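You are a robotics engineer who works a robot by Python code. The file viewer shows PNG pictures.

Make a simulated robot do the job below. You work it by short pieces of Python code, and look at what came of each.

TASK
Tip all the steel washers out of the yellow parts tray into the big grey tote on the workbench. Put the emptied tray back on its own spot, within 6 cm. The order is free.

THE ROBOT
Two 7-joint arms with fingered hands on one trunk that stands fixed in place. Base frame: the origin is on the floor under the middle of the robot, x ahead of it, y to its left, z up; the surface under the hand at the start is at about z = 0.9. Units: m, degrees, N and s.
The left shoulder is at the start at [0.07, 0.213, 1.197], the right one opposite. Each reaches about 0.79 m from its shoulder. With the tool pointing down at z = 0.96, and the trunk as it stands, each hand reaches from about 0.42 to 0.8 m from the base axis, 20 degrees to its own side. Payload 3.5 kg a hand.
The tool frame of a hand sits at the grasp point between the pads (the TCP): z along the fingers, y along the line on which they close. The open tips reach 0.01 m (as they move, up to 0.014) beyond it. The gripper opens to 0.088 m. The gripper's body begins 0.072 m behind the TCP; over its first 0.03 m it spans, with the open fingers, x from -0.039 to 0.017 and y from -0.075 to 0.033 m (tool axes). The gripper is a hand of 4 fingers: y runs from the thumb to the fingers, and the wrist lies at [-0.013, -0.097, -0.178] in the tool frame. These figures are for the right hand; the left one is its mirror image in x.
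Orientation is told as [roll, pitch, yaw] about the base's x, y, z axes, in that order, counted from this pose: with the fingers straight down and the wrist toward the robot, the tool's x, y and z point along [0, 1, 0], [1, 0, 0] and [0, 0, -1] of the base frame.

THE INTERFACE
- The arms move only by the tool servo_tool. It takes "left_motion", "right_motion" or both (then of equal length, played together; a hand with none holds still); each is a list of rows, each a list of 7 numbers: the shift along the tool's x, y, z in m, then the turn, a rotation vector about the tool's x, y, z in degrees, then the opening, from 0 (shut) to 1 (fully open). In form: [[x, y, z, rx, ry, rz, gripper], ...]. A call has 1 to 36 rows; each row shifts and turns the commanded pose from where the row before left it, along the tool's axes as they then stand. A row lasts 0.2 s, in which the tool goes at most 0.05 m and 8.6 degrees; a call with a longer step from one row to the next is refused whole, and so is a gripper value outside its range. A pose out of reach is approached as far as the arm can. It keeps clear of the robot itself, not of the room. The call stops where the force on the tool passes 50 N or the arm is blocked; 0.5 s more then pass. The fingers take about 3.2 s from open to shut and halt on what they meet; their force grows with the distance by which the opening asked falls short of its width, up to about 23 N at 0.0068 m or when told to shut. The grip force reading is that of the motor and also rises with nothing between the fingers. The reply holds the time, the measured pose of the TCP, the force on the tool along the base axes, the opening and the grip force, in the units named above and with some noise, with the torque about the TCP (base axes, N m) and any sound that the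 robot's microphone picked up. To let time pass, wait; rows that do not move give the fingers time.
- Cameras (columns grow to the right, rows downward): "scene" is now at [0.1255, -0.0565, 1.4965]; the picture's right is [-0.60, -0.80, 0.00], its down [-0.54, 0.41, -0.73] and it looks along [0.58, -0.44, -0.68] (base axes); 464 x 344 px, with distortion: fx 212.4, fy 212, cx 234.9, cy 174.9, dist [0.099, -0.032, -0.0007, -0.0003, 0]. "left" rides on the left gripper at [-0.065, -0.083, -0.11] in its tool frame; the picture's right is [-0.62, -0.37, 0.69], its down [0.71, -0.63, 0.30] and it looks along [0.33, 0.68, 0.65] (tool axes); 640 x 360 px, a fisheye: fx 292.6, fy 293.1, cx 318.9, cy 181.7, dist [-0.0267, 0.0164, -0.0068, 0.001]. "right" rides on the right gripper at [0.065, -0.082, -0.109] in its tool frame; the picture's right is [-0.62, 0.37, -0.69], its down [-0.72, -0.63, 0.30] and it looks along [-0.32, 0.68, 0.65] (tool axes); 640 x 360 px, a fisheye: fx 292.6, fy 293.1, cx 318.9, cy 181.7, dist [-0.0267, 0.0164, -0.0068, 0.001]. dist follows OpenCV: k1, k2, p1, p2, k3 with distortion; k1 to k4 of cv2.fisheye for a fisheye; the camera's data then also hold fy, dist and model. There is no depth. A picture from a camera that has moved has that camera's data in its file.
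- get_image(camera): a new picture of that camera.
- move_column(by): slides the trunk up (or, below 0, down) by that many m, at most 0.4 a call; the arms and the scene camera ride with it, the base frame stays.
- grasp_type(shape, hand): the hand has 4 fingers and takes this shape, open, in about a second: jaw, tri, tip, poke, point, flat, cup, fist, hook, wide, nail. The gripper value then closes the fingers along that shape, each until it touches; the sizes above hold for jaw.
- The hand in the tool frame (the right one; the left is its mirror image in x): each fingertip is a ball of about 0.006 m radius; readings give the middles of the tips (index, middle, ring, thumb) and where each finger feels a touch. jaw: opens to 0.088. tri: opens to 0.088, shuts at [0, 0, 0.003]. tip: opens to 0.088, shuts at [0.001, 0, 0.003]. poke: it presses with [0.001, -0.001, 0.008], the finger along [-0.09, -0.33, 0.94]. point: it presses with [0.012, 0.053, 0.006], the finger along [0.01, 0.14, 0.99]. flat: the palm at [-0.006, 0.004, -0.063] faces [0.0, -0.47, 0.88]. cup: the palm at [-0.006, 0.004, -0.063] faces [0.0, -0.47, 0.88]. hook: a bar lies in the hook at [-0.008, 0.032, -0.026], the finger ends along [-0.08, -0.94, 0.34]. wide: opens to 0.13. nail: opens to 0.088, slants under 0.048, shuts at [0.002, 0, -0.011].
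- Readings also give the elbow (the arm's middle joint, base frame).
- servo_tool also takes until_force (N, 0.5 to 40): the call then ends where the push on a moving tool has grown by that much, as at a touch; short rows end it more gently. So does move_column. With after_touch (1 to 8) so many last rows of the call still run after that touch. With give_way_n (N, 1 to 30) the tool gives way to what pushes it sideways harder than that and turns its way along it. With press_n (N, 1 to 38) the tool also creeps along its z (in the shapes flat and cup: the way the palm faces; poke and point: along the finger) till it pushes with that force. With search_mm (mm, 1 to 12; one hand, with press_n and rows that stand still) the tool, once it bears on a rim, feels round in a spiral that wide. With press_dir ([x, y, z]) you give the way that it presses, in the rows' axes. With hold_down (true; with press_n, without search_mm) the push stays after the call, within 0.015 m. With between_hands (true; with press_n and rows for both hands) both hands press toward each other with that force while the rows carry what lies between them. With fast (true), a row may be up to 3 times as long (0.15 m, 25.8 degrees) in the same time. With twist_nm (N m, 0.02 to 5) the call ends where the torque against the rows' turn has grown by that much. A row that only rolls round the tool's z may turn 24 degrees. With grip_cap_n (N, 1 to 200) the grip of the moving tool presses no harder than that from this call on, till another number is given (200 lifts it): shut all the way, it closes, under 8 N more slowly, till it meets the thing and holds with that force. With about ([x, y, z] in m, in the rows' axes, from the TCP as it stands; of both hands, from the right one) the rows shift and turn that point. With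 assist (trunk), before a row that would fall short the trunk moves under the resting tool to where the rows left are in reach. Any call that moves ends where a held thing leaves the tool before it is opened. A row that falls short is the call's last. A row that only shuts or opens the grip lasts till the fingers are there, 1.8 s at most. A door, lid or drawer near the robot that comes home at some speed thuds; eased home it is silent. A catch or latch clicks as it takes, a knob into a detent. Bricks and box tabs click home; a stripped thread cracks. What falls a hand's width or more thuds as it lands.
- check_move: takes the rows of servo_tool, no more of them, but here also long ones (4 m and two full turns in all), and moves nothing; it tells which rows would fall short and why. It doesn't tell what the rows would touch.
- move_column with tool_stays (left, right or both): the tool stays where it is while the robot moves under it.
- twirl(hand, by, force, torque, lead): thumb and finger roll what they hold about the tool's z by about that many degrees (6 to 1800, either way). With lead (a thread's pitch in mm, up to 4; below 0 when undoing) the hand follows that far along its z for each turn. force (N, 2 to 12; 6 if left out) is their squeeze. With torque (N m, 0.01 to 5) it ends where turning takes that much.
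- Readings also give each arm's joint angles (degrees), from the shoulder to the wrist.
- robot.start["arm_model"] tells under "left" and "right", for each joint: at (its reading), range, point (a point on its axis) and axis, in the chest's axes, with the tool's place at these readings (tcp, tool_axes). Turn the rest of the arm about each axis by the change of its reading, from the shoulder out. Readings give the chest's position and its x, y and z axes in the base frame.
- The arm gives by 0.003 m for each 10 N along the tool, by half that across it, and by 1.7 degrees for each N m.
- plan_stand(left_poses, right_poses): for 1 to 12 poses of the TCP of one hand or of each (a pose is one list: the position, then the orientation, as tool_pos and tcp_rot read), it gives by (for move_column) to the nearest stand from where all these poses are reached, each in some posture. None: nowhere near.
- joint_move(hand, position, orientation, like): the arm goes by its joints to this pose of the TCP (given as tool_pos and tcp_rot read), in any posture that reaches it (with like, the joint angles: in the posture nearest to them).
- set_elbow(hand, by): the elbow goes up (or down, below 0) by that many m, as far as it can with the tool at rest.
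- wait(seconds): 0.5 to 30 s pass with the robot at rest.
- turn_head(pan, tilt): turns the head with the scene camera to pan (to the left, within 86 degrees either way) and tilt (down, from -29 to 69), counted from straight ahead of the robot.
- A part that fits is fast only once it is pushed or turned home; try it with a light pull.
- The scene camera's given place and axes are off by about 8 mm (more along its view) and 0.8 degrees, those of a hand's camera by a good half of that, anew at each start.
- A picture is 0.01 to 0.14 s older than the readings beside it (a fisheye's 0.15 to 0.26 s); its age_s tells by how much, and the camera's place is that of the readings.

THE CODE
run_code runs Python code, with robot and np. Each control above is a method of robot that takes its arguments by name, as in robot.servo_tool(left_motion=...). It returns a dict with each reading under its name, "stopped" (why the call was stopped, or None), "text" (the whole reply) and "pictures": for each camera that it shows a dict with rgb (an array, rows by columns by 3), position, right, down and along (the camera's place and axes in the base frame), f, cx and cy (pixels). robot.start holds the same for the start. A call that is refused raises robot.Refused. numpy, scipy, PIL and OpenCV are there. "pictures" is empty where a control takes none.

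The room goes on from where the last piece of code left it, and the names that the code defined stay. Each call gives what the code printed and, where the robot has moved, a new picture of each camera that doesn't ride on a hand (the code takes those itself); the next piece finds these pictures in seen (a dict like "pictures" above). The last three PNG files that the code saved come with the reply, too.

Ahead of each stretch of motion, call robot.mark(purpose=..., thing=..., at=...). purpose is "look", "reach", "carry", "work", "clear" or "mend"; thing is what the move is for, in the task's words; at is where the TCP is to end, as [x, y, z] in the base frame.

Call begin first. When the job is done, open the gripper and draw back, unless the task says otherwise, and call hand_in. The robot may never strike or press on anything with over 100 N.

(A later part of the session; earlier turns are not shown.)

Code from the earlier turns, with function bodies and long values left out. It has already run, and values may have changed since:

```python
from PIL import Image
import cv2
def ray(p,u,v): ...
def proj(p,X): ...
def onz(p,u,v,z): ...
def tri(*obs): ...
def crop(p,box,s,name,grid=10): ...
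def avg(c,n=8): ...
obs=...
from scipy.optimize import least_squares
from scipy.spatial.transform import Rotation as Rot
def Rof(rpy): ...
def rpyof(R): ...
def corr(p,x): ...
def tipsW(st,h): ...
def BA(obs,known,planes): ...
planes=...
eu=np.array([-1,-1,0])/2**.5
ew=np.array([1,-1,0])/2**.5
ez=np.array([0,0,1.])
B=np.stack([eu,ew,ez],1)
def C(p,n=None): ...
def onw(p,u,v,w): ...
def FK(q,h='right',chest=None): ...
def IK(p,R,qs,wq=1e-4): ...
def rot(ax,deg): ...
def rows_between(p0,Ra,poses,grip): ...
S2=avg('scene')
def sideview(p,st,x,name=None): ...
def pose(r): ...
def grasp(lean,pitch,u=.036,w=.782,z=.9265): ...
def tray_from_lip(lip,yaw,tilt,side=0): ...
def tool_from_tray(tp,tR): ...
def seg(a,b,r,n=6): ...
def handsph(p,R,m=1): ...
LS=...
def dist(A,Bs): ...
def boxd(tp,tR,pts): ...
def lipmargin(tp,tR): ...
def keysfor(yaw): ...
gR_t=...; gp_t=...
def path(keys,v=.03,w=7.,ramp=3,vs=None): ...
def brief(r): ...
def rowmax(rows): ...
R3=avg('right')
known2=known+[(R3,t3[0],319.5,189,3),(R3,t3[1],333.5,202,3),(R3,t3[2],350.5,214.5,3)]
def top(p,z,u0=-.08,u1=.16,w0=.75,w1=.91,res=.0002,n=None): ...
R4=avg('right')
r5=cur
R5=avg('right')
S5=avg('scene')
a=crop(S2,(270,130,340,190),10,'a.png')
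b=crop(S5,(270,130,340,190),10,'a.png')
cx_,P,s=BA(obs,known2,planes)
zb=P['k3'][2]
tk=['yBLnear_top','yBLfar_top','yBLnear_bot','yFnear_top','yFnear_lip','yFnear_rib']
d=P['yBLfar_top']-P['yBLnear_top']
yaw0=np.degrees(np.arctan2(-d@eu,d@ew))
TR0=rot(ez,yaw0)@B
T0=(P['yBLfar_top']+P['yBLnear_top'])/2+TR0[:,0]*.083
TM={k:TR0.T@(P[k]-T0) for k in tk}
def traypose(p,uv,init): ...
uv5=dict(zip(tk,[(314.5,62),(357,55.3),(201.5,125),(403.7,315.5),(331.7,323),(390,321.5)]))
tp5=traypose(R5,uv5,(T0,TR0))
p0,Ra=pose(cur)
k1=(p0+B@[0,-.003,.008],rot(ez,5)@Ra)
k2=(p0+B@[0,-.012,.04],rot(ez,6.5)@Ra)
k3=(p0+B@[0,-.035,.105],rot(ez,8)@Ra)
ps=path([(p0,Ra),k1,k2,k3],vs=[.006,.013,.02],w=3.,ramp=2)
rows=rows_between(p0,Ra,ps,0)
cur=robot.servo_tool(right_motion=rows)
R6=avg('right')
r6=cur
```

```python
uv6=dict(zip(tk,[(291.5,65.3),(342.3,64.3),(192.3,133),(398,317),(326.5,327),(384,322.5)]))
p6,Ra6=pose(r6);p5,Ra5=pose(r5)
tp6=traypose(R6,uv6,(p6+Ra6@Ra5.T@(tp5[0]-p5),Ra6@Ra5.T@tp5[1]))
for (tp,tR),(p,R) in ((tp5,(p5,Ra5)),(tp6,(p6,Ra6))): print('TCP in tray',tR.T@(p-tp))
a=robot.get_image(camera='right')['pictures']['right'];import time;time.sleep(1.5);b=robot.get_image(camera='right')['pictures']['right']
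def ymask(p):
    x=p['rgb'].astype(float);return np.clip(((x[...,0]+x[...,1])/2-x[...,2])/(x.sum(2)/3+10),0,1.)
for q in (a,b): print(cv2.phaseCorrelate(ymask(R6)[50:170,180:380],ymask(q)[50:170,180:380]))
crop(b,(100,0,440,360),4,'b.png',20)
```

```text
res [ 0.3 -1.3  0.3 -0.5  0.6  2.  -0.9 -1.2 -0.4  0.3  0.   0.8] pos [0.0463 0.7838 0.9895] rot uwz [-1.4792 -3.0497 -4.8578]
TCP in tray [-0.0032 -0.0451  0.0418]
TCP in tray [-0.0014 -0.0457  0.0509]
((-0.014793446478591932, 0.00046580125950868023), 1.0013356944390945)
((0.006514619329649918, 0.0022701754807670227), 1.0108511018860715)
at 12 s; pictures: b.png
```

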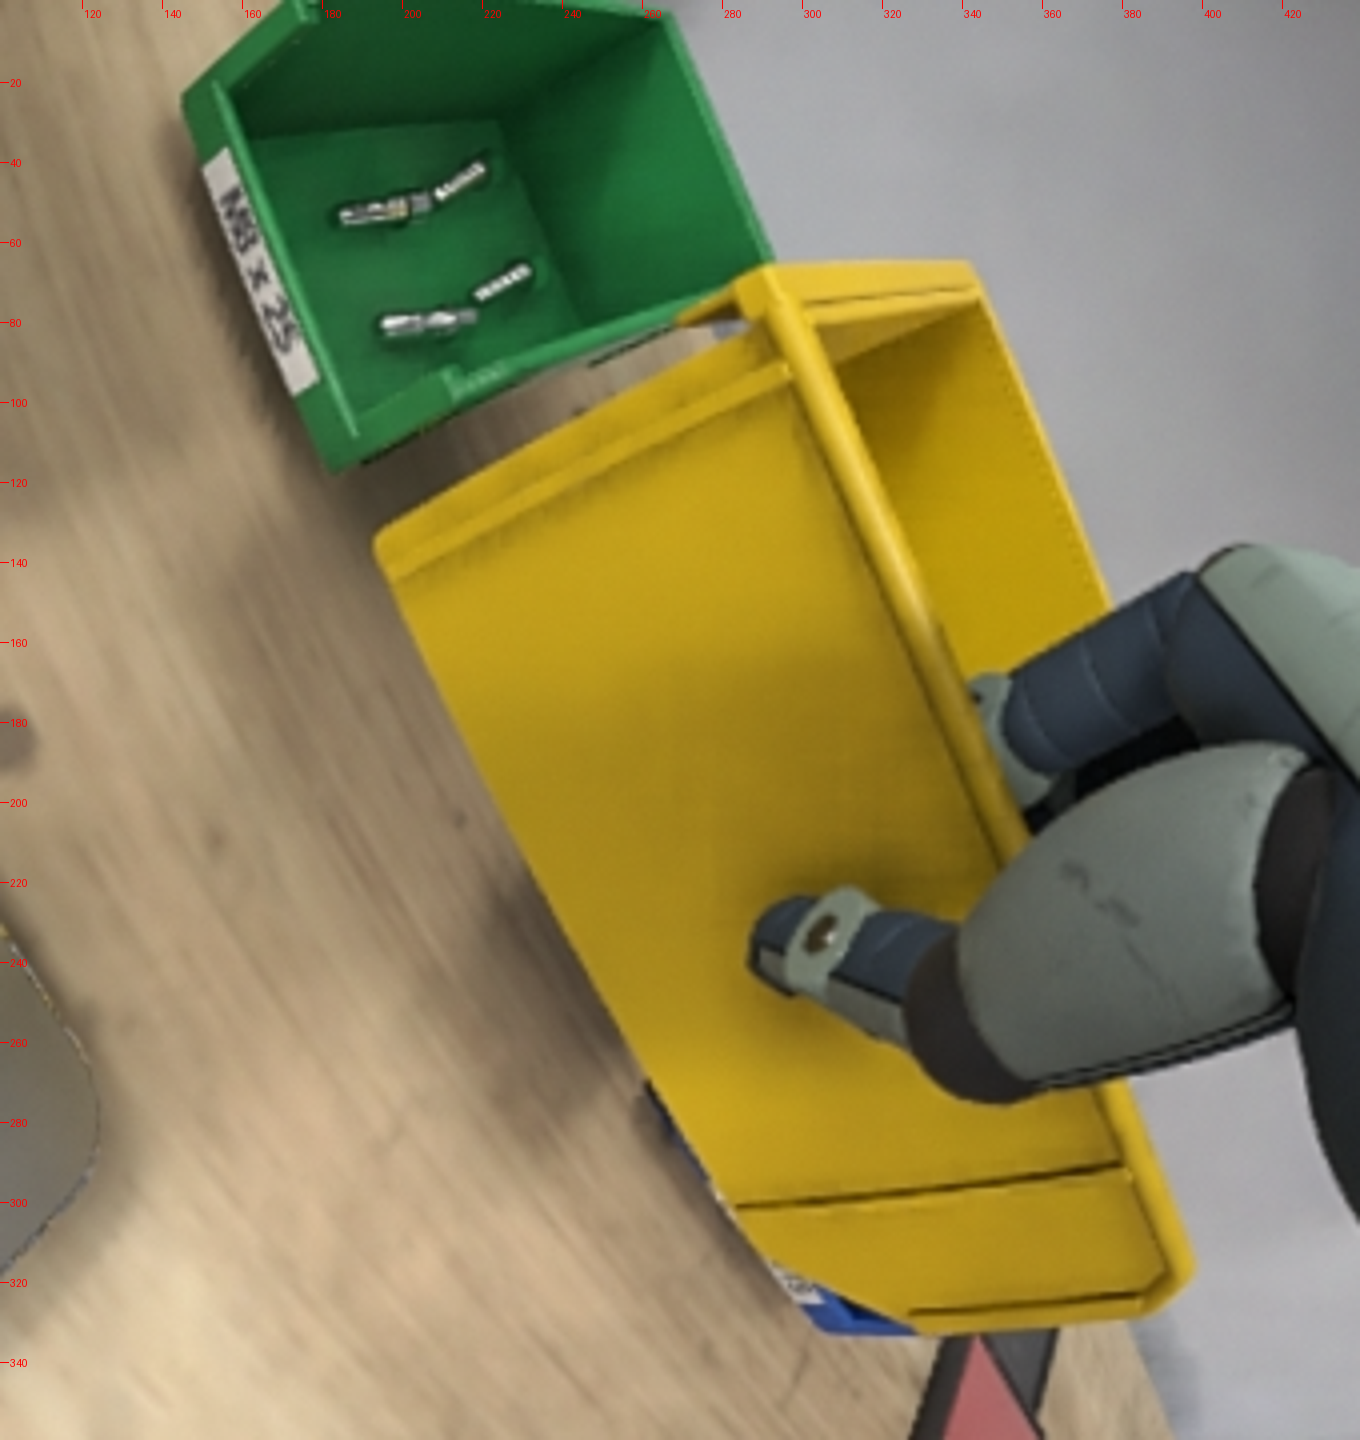

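```python
def setgrip(tp,r):
    global gp_t,gR_t
    p,R=pose(r);gp_t=tp[1].T@(p-tp[0]);gR_t=tp[1].T@R
setgrip(tp6,r6)
LIP=np.array([.085,0,.034])
cs=[P[k] for k in ('toteNL','toteNR','toteFR','toteFL')];cc=np.mean(cs,0)
RIM=sum([seg(cs[i],cs[(i+1)%4],.0,25)+seg(cs[i]+.02*(cs[i]-cc)/.165,cs[(i+1)%4]+.02*(cs[(i+1)%4]-cc)/.165,0,25) for i in range(4)],[]);RP=np.array([a for a,_ in RIM])
def lipmargin(tp,tR):
    o=[]
    for s in (-.045,.045):
        x=B.T@(tp+tR@(LIP+[0,s,0])); o.append(min(x[0]+.368,-.193-x[0],x[1]-.45,.721-x[1]))
    return np.round(o,3)
def tray_from_tool(p,R):
    tR=R@gR_t.T;return p-tR@gp_t,tR
def audit(ps,q,step=2):
    for i,(p,R) in enumerate(ps):
        q,e=IK(p,R,q,1e-3);J=FK(q)[2];H=handsph(p,R)+seg(J[5],J[4],.05)+seg(J[4],J[3],.055);k=tray_from_tool(p,R)
        g=k[1].T@[0,0,-1]
        if i%step==0 or i==len(ps)-1: print(i,'tilt %.0f side %.0f'%(np.degrees(np.arctan2(g[0],-g[2])),np.degrees(np.arcsin(g[1]))),q.round(),round(e,3),'wr',J[5].round(2),'left %.3f rim-hand %.3f rim-tray %.3f'%(dist(H,LS),dist(H,RIM[::2]),boxd(*k,RP)),lipmargin(*k))
carry=[tray_from_lip(B@[.05,.775,1.07],20,1,1),tray_from_lip(B@[-.08,.73,1.095],40,8,2),tray_from_lip(B@[-.255,.65,1.078],52,21,4)]
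pour=[tray_from_lip(B@[-.28,.62,1.055],53,45,6),tray_from_lip(B@[-.285,.595,1.038],52,70,8),tray_from_lip(B@[-.285,.575,1.035],48,95,10),tray_from_lip(B@[-.287,.565,1.052],42,127,10)]
p0,Ra=pose(cur)
ps1=path([(p0,Ra)]+[tool_from_tray(*k) for k in carry],v=.028,w=5.5)
ps2=path([ps1[-1]]+[tool_from_tray(*k) for k in pour],v=.02,w=5.)
print(len(ps1),len(ps2))
print(robot.check_move(right_motion=rows_between(p0,Ra,ps1+ps2[::2]+ps2[-1:],0))['text'])
audit(ps1+ps2,np.array(cur['right_joint angles']))
```

```text
18 24
every row is in reach
right fingertips at the last pose, as now bent (base frame): [[0.568, -0.259, 1.126], [0.566, -0.253, 1.111], [0.565, -0.25, 1.098], [0.558, -0.257, 1.122]]
0 tilt -3 side 1 [120.  -6. -65. 101. -30.  12.  21.] 0.0 wr [ 0.41 -0.45  1.2 ] left 0.020 rim-hand 0.155 rim-tray 0.134 [-0.316 -0.321]
2 tilt -2 side 1 [123.  -5. -66. 103. -38.  15.  10.] 0.0 wr [ 0.4  -0.45  1.22] left 0.022 rim-hand 0.171 rim-tray 0.118 [-0.301 -0.292]
4 tilt 0 side 1 [128.  -5. -67. 105. -48.  16.  -1.] 0.0 wr [ 0.39 -0.44  1.24] left 0.029 rim-hand 0.183 rim-tray 0.081 [-0.273 -0.248]
6 tilt 2 side 1 [132.  -5. -67. 106. -56.  14.  -9.] 0.0 wr [ 0.39 -0.43  1.25] left 0.037 rim-hand 0.173 rim-tray 0.042 [-0.235 -0.196]
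8 tilt 5 side 2 [135.  -7. -65. 105. -63.  10. -13.] 0.0 wr [ 0.39 -0.41  1.27] left 0.041 rim-hand 0.161 rim-tray 0.052 [-0.182 -0.131]
10 tilt 9 side 2 [137.  -9. -62. 104. -66.   9. -12.] 0.0 wr [ 0.41 -0.38  1.28] left 0.037 rim-hand 0.150 rim-tray 0.050 [-0.129 -0.07 ]
12 tilt 13 side 3 [137. -12. -58. 102. -68.   8.  -8.] 0.0 wr [ 0.43 -0.35  1.28] left 0.031 rim-hand 0.142 rim-tray 0.036 [-0.078 -0.013]
14 tilt 17 side 3 [137. -14. -54.  99. -69.   8.  -3.] 0.0 wr [ 0.45 -0.32  1.28] left 0.020 rim-hand 0.144 rim-tray 0.034 [-0.026  0.017]
16 tilt 20 side 4 [136. -16. -50.  96. -68.   9.   4.] 0.0 wr [ 0.47 -0.29  1.28] left 0.006 rim-hand 0.152 rim-tray 0.036 [0.018 0.039]
18 tilt 23 side 4 [136. -16. -49.  94. -68.   8.   6.] 0.0 wr [ 0.47 -0.29  1.28] left 0.005 rim-hand 0.155 rim-tray 0.041 [0.029 0.046]
20 tilt 31 side 5 [135. -11. -46.  91. -71.   8.  10.] 0.0 wr [ 0.48 -0.3   1.27] left 0.018 rim-hand 0.155 rim-tray 0.045 [0.039 0.057]
22 tilt 41 side 6 [133.  -5. -44.  88. -74.   8.  14.] 0.0 wr [ 0.48 -0.32  1.26] left 0.032 rim-hand 0.149 rim-tray 0.035 [0.048 0.055]
24 tilt 51 side 6 [132.   1. -41.  86. -77.   8.  17.] 0.0 wr [ 0.49 -0.34  1.24] left 0.050 rim-hand 0.140 rim-tray 0.027 [0.054 0.05 ]
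26 tilt 60 side 7 [129.   7. -38.  84. -80.   9.  20.] 0.0 wr [ 0.48 -0.35  1.22] left 0.073 rim-hand 0.127 rim-tray 0.023 [0.056 0.048]
28 tilt 70 side 8 [127.  12. -35.  83. -83.  10.  23.] 0.0 wr [ 0.48 -0.37  1.19] left 0.096 rim-hand 0.113 rim-tray 0.021 [0.057 0.048]
30 tilt 80 side 9 [126.  18. -30.  84. -83.  10.  25.] 0.0 wr [ 0.47 -0.38  1.17] left 0.124 rim-hand 0.100 rim-tray 0.021 [0.058 0.048]
32 tilt 89 side 10 [125.  24. -25.  87. -83.  11.  26.] 0.0 wr [ 0.46 -0.39  1.15] left 0.152 rim-hand 0.086 rim-tray 0.022 [0.058 0.05 ]
34 tilt 99 side 10 [123.  30. -19.  89. -83.  12.  26.] 0.0 wr [ 0.45 -0.39  1.12] left 0.181 rim-hand 0.072 rim-tray 0.023 [0.06 0.05]
36 tilt 108 side 10 [120.  36. -12.  91. -83.  13.  25.] 0.0 wr [ 0.43 -0.39  1.09] left 0.211 rim-hand 0.059 rim-tray 0.029 [0.062 0.05 ]
38 tilt 118 side 10 [115.  43.  -4.  94. -83.  14.  24.] 0.0 wr [ 0.42 -0.38  1.07] left 0.242 rim-hand 0.047 rim-tray 0.033 [0.063 0.05 ]
40 tilt 125 side 10 [110.  48.   5.  96. -83.  15.  22.] 0.0 wr [ 0.41 -0.37  1.05] left 0.269 rim-hand 0.038 rim-tray 0.035 [0.064 0.051]
41 tilt 127 side 10 [109.  49.   7.  96. -83.  15.  22.] 0.0 wr [ 0.41 -0.37  1.05] left 0.271 rim-hand 0.036 rim-tray 0.036 [0.064 0.051]
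at 12 s; pictures: scene
```

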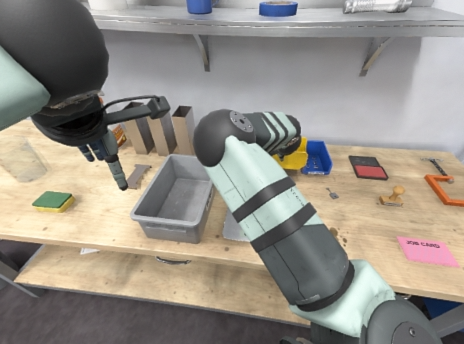

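```python
carry=[tray_from_lip(B@[.05,.775,1.07],21,1,0),tray_from_lip(B@[-.08,.73,1.092],42,10,0),tray_from_lip(B@[-.258,.645,1.07],56,28,2)]
pour=[tray_from_lip(B@[-.278,.62,1.055],55,47,5),tray_from_lip(B@[-.283,.595,1.04],52,70,8),tray_from_lip(B@[-.283,.575,1.036],48,95,10),tray_from_lip(B@[-.283,.565,1.052],42,127,11)]
ps1=path([(p0,Ra)]+[tool_from_tray(*k) for k in carry],v=.028,w=5.5)
ps2=path([ps1[-1]]+[tool_from_tray(*k) for k in pour],v=.02,w=5.)
t=robot.check_move(right_motion=rows_between(p0,Ra,ps1+ps2[::2]+ps2[-1:],0))['text'];print(t)
audit(ps1,np.array(cur['right_joint angles']),3)
if t.startswith('every row'):
    rows=rows_between(p0,Ra,ps1,0);print(rowmax(rows))
    robot.mark(purpose='carry',thing='yellow parts tray',at=[float(x) for x in ps1[-1][0]])
    cur=robot.servo_tool(right_motion=rows);brief(cur);print(cur['left_tool_pos'],cur['left_wrist_force'])
    R7=avg('right',4);R7['n']='right';r7=cur;L7=avg('left',4);L7['n']='left'
    crop(R7,(100,0,440,360),4,'b.png',20);crop(L7,(0,0,640,360),2,'a.png',0)
```

```text
every row is in reach
right fingertips at the last pose, as now bent (base frame): [[0.567, -0.262, 1.126], [0.565, -0.256, 1.112], [0.563, -0.253, 1.099], [0.557, -0.26, 1.123]]
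0 tilt -3 side 1 [119.  -6. -65. 101. -30.  12.  21.] 0.0 wr [ 0.41 -0.45  1.2 ] left 0.020 rim-hand 0.155 rim-tray 0.134 [-0.317 -0.322]
3 tilt -1 side 0 [125.  -5. -67. 105. -42.  17.   4.] 0.0 wr [ 0.39 -0.45  1.22] left 0.024 rim-hand 0.177 rim-tray 0.104 [-0.291 -0.274]
6 tilt 2 side -0 [132.  -4. -67. 107. -57.  16. -11.] 0.0 wr [ 0.38 -0.43  1.25] left 0.040 rim-hand 0.175 rim-tray 0.045 [-0.241 -0.202]
9 tilt 9 side -0 [136.  -5. -64. 105. -68.  11. -17.] 0.0 wr [ 0.39 -0.41  1.27] left 0.050 rim-hand 0.158 rim-tray 0.056 [-0.159 -0.101]
12 tilt 16 side 1 [137.  -7. -58. 102. -72.   9. -13.] 0.0 wr [ 0.42 -0.37  1.27] left 0.043 rim-hand 0.142 rim-tray 0.034 [-0.08  -0.013]
15 tilt 25 side 1 [136.  -8. -50.  96. -74.   9.  -4.] 0.0 wr [ 0.46 -0.33  1.27] left 0.031 rim-hand 0.143 rim-tray 0.026 [0.001 0.036]
17 tilt 28 side 2 [135.  -9. -47.  93. -74.   9.   1.] 0.0 wr [ 0.47 -0.31  1.26] left 0.026 rim-hand 0.148 rim-tray 0.036 [0.028 0.051]
(18, np.float64(0.0287), np.float64(5.54))
stopped None t 16.0 bench [-0.2601  0.5613  1.1284] rot [15.7, -15.5, 18.0]
  right_wrist_force: [0.1, 0.3, -1.3]
  right_wrist_torque: [0.0, 0.09, 0.0]
  right_finger_gap: 0.0
  right_grasp_force: 23.1
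  right_shape: wide
  right_fingertips: [[0.0037, 0.0039, 0.003], [-0.0085, 0.0031, 0.003], [-0.0235, 0.002, 0.0001], [0.0005, -0.0068, 0.0015]]
  right_touch: [[0.0044, 0.0007, 0.0027], [-0.0071, -0.0008, 0.0025], [-0.0219, -0.0017, -0.0011], [-0.0009, -0.0023, 0.0013]]
  right_joint angles: [139.6, -6.3, -40.9, 96.5, -67.9, 5.2, -2.7]
  right_elbow: [0.2788, -0.1998, 1.4083]
  right joints allow a turn about the tool's z of: [20.0, -60.0]
  trunk travel left (down, up): [-0.76, 0.08]
[0.4649, -0.062, 1.2634] [0.2, 1.1, 0.1]
at 16 s; pictures: scene, b.png, a.png
```

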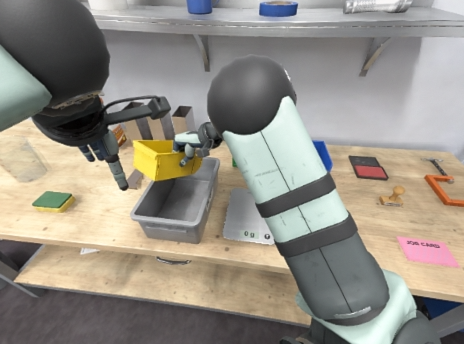

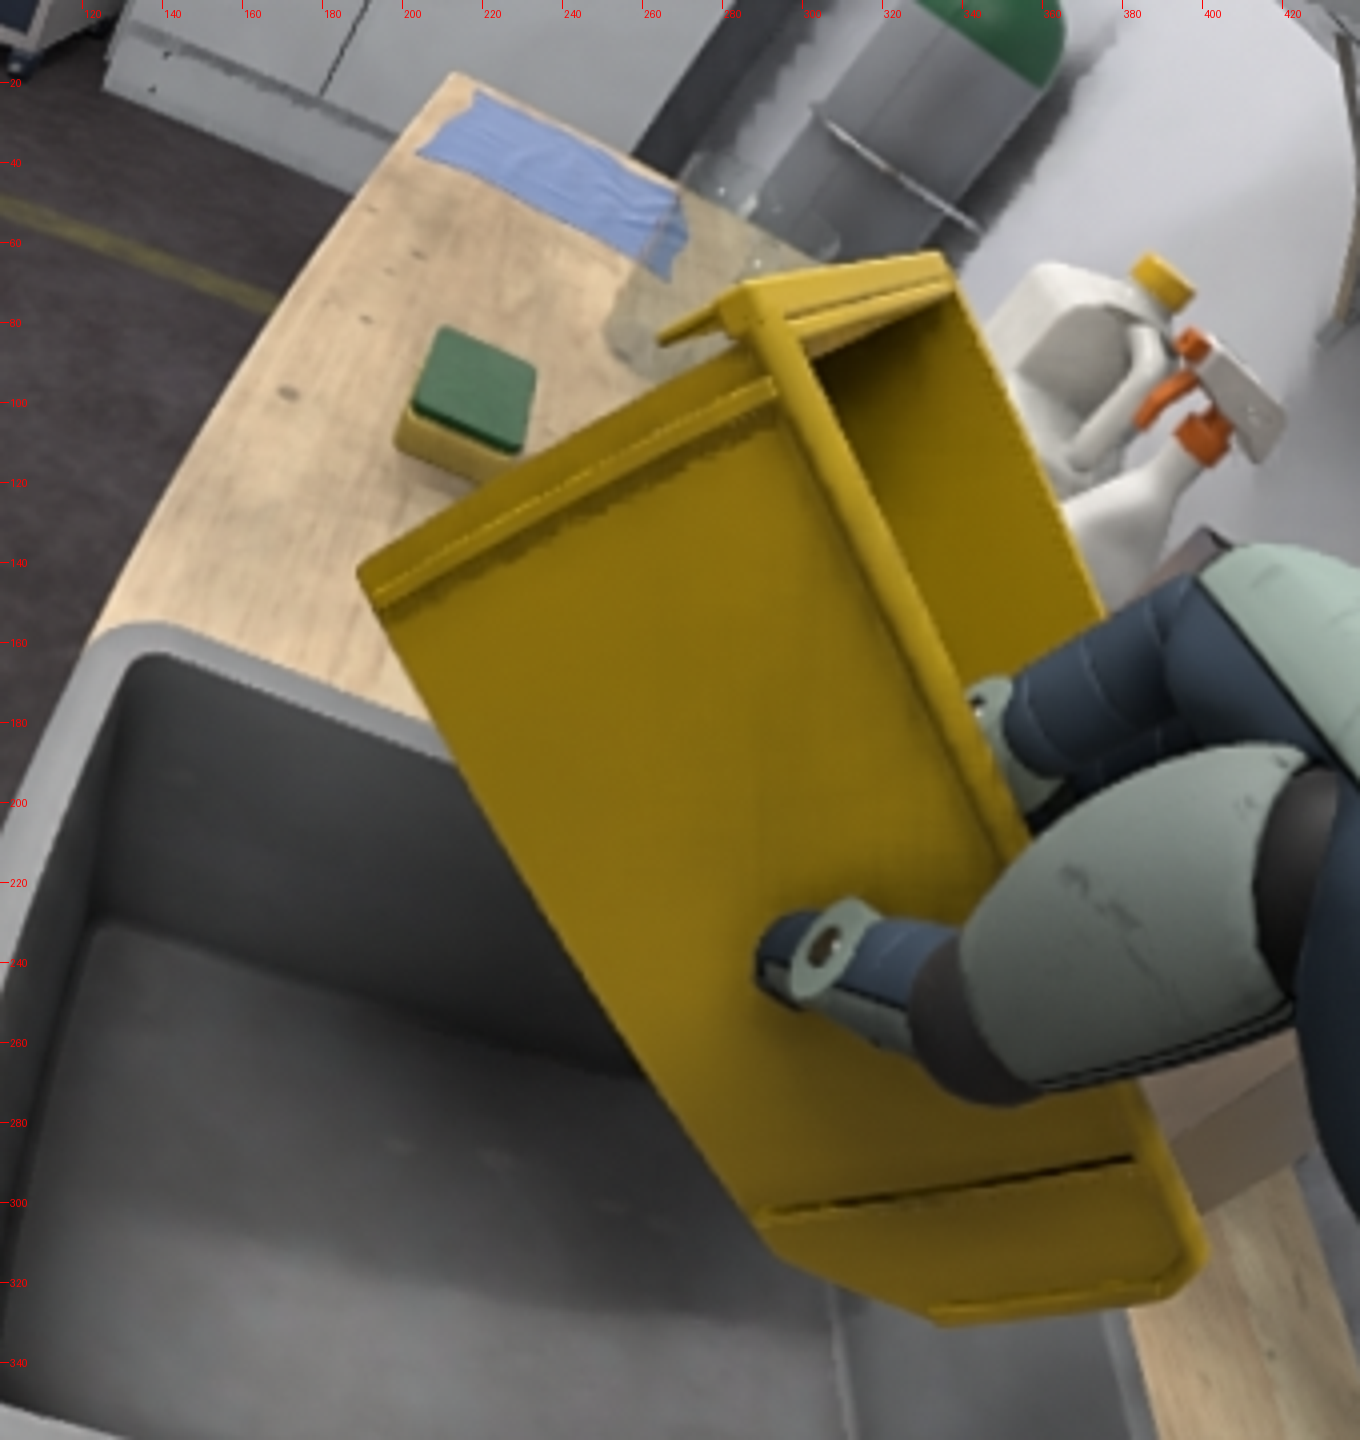

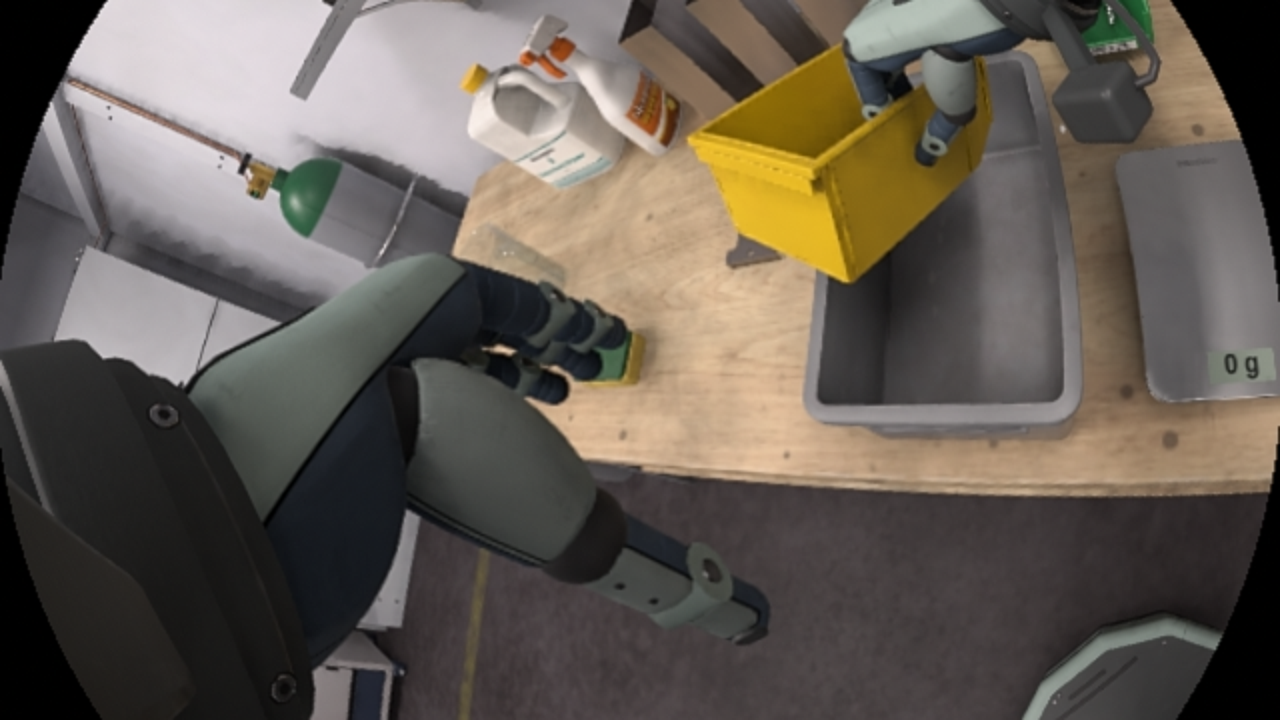

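```python
uv7=dict(zip(tk,[(285.3,69.8),(334,61.8),(188,141.5),(401.5,313),(332,327),(389,321)]))
tp7=traypose(R7,uv7,tray_from_tool(*pose(r7)));setgrip(tp7,r7);print(gp_t)
p0,Ra=pose(cur)
ps2=path([(p0,Ra)]+[tool_from_tray(*k) for k in pour],v=.02,w=4.6)
rows=rows_between(p0,Ra,ps2,0)+[[0,0,0,0,0,0,0]]*2;print(rowmax(rows))
print(robot.check_move(right_motion=rows)['text'])
audit(ps2,np.array(cur['right_joint angles']),3)
crop(L7,(490,20,600,110),8,'a.png',20)
```

```text
res [ 0.1 -1.1  1.   0.2 -0.2  1.8 -0.1 -0.3 -0.6 -0.1 -0.2 -0.4] pos [-0.3072  0.5674  1.0807] rot uwz [-1.8995 26.3653 58.0861]
[-0.0035 -0.0449  0.0501]
(27, np.float64(0.0052), np.float64(4.58))
every row is in reach
right fingertips at the last pose, as now bent (base frame): [[0.569, -0.265, 1.125], [0.568, -0.259, 1.114], [0.566, -0.255, 1.099], [0.559, -0.26, 1.122]]
0 tilt 28 side 2 [139.  -5. -40.  95. -68.   5.  -1.] 0.0 wr [ 0.47 -0.31  1.26] left 0.045 rim-hand 0.149 rim-tray 0.039 [0.03  0.054]
3 tilt 40 side 4 [137.   0. -37.  91. -69.   4.   8.] 0.0 wr [ 0.48 -0.32  1.25] left 0.058 rim-hand 0.148 rim-tray 0.039 [0.043 0.057]
6 tilt 53 side 6 [135.   6. -34.  89. -72.   4.  16.] 0.0 wr [ 0.48 -0.34  1.23] left 0.078 rim-hand 0.137 rim-tray 0.030 [0.05  0.052]
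9 tilt 66 side 8 [132.  13. -30.  87. -74.   5.  22.] 0.0 wr [ 0.48 -0.36  1.21] left 0.104 rim-hand 0.121 rim-tray 0.025 [0.054 0.05 ]
12 tilt 79 side 9 [130.  20. -27.  88. -77.   7.  26.] 0.0 wr [ 0.47 -0.38  1.18] left 0.132 rim-hand 0.103 rim-tray 0.023 [0.056 0.05 ]
15 tilt 92 side 10 [126.  26. -23.  90. -81.  11.  29.] 0.0 wr [ 0.45 -0.39  1.14] left 0.161 rim-hand 0.083 rim-tray 0.024 [0.057 0.052]
18 tilt 105 side 10 [122.  32. -17.  92. -83.  14.  29.] 0.0 wr [ 0.43 -0.39  1.11] left 0.194 rim-hand 0.065 rim-tray 0.029 [0.059 0.052]
21 tilt 118 side 11 [118.  41.  -7.  96. -83.  16.  28.] 0.0 wr [ 0.42 -0.38  1.08] left 0.235 rim-hand 0.048 rim-tray 0.030 [0.06  0.054]
24 tilt 127 side 11 [113.  47.   1.  98. -83.  17.  27.] 0.0 wr [ 0.41 -0.37  1.06] left 0.264 rim-hand 0.038 rim-tray 0.033 [0.06  0.055]
at 16 s; pictures: scene, a.png
```

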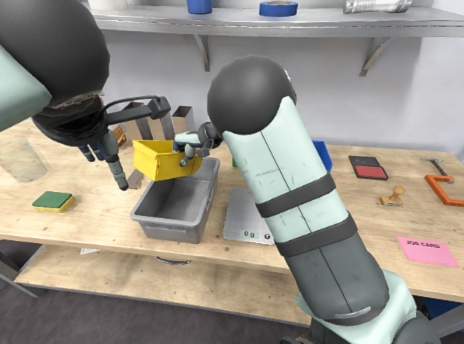

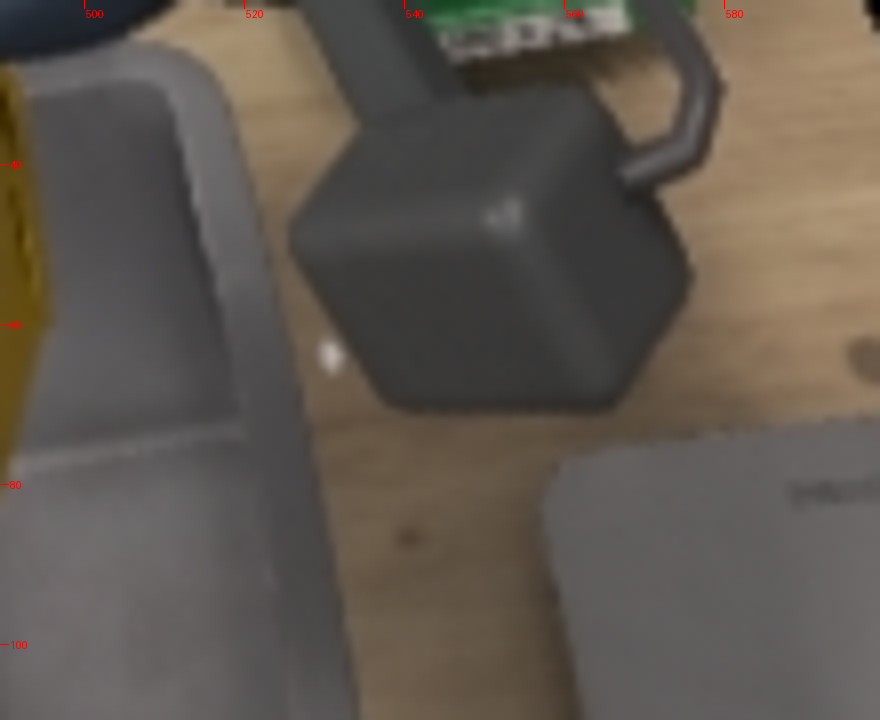

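```python
robot.mark(purpose='work',thing='tip the steel washers from the yellow parts tray into the grey tote',at=[float(x) for x in ps2[-1][0]])
cur=robot.servo_tool(right_motion=rows);brief(cur)
time.sleep(.3)
R8=avg('right',4);R8['n']='right';r8=cur;L8=avg('left',4);L8['n']='left'
crop(R8,(100,0,440,360),4,'b.png',20);crop(L8,(390,0,640,250),5,'a.png',0)
```

```text
stopped None t 21.4 bench [-0.2113  0.5858  1.1201] rot [113.8, 10.2, -20.6]
  right_wrist_force: [-0.6, 0.4, -0.6]
  right_mean force: [-0.37, -0.17, -1.13]
  right_wrist_torque: [-0.03, 0.04, 0.01]
  right_finger_gap: 0.0
  right_grasp_force: 22.7
  right_shape: wide
  right_fingertips: [[0.0052, 0.0043, 0.0031], [-0.0057, 0.0024, 0.0034], [-0.0216, -0.0004, -0.0008], [0.0007, -0.0073, 0.0024]]
  right_touch: [[0.0049, 0.0007, 0.0027], [-0.0054, -0.0011, 0.0024], [-0.0203, -0.0047, -0.0012], [0.0005, -0.0033, 0.0022]]
  right_joint angles: [111.5, 57.0, 13.2, 101.8, -71.4, 9.5, 22.1]
  right_elbow: [0.2359, -0.459, 1.2302]
  right joints allow a turn about the tool's z of: [170.0, -80.0]
  trunk travel left (down, up): [-0.76, 0.08]
  heard: thud, thud, thud, thud
at 22 s; pictures: scene, b.png, a.png
```

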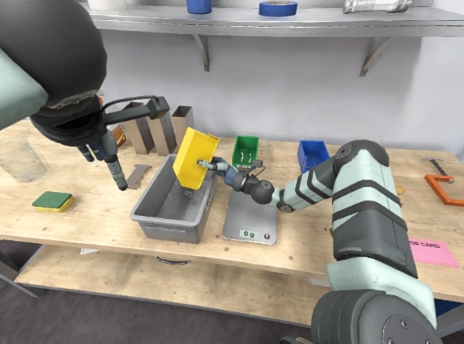

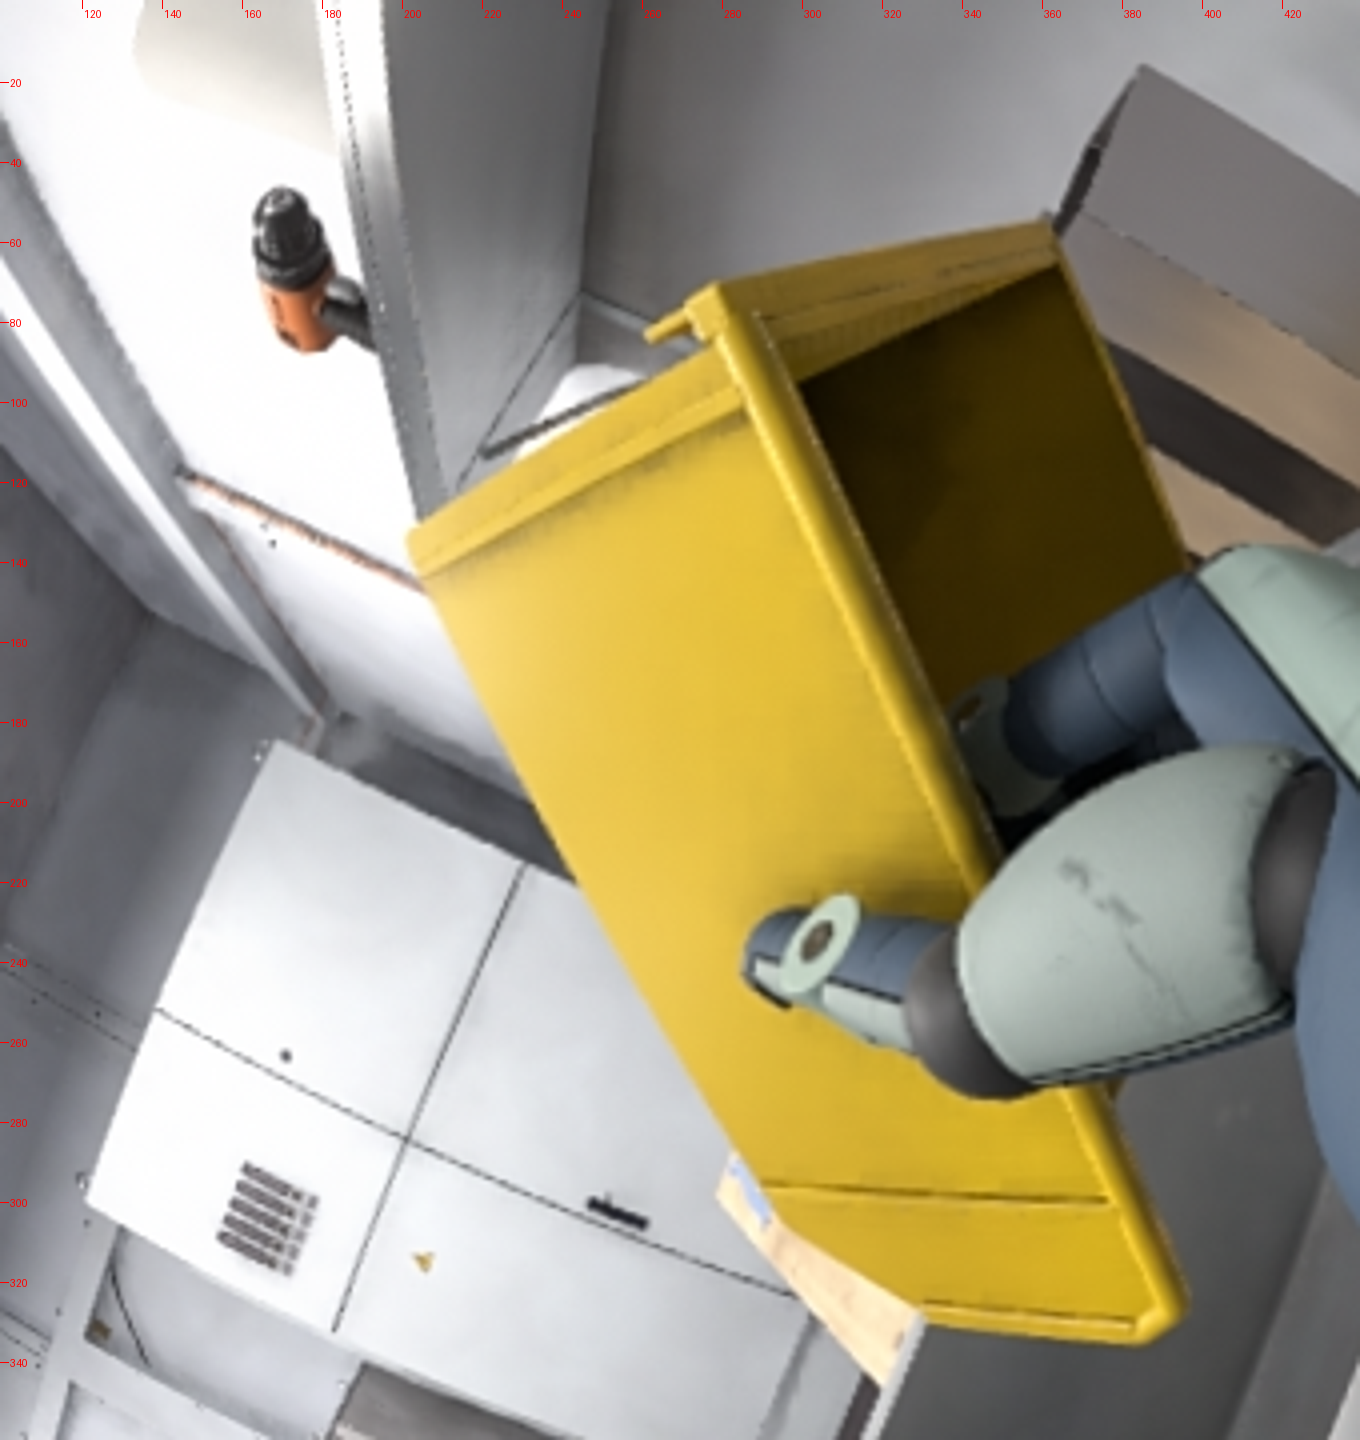

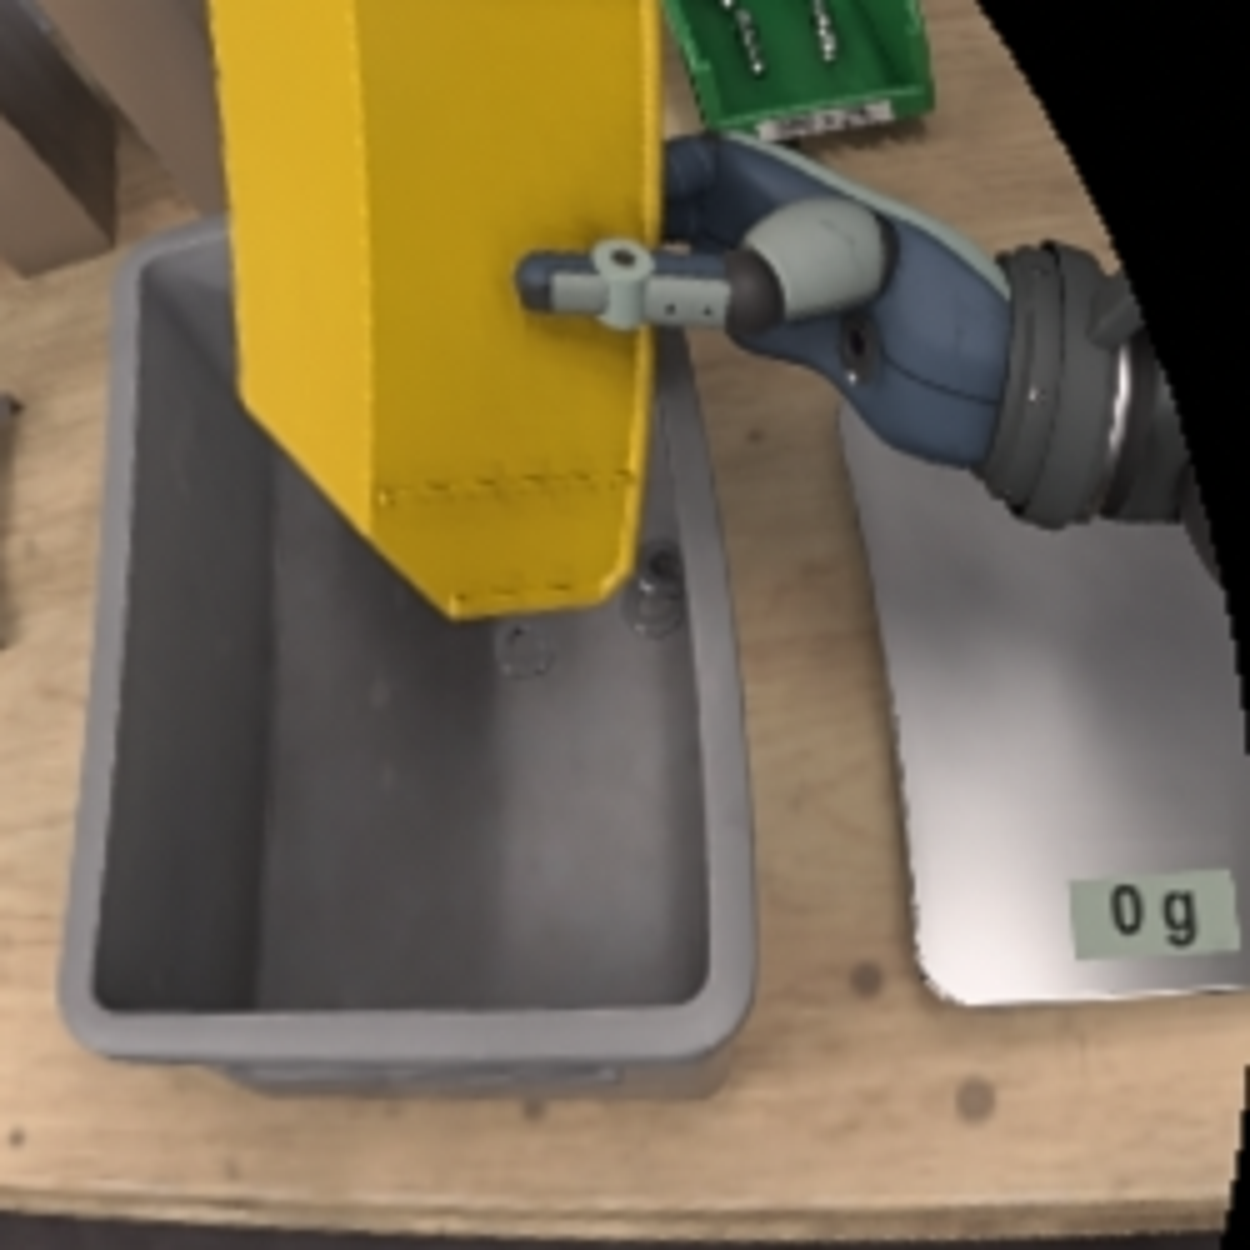

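```python
uv8=dict(zip(tk,[(278.5,70),(362,54),(200.7,132),(396.5,326),(330,325),(382.5,330)]))
tp8=traypose(R8,uv8,tray_from_tool(*pose(r8)));g=tp8[1].T@[0,0,-1];print('g',g,np.degrees(np.arctan2(g[0],-g[2])))
print('TCP in tray',tp8[1].T@(pose(r8)[0]-tp8[0]),lipmargin(*tp8),boxd(*tp8,RP))
S8=avg('scene',10);S8['n']='scene';L8=avg('left',10);L8['n']='left'
crop(S8,(125,120,255,250),9,'a.png',0)
x=np.clip((L8['rgb'].astype(float)-35)*2.6,0,255).astype(np.uint8);crop(x,(430,60,545,210),8,'b.png',0)
crop(R8,(0,0,640,360),2,'c.png',0)
```

```text
res [ 0.3 -0.8  0.2 -0.7  0.5  1.8 -0.7 -0.4 -0.8 -0.3  0.4  0.5] pos [-0.2735  0.604   1.1318] rot uwz [-147.1459   49.6248 -121.4733]
g [0.7618 0.3514 0.5442] 125.53882837231232
TCP in tray [-0.0021 -0.0415  0.0512] [0.06 0.07] 0.034299033141411805
at 22 s; pictures: a.png, b.png, c.png
```

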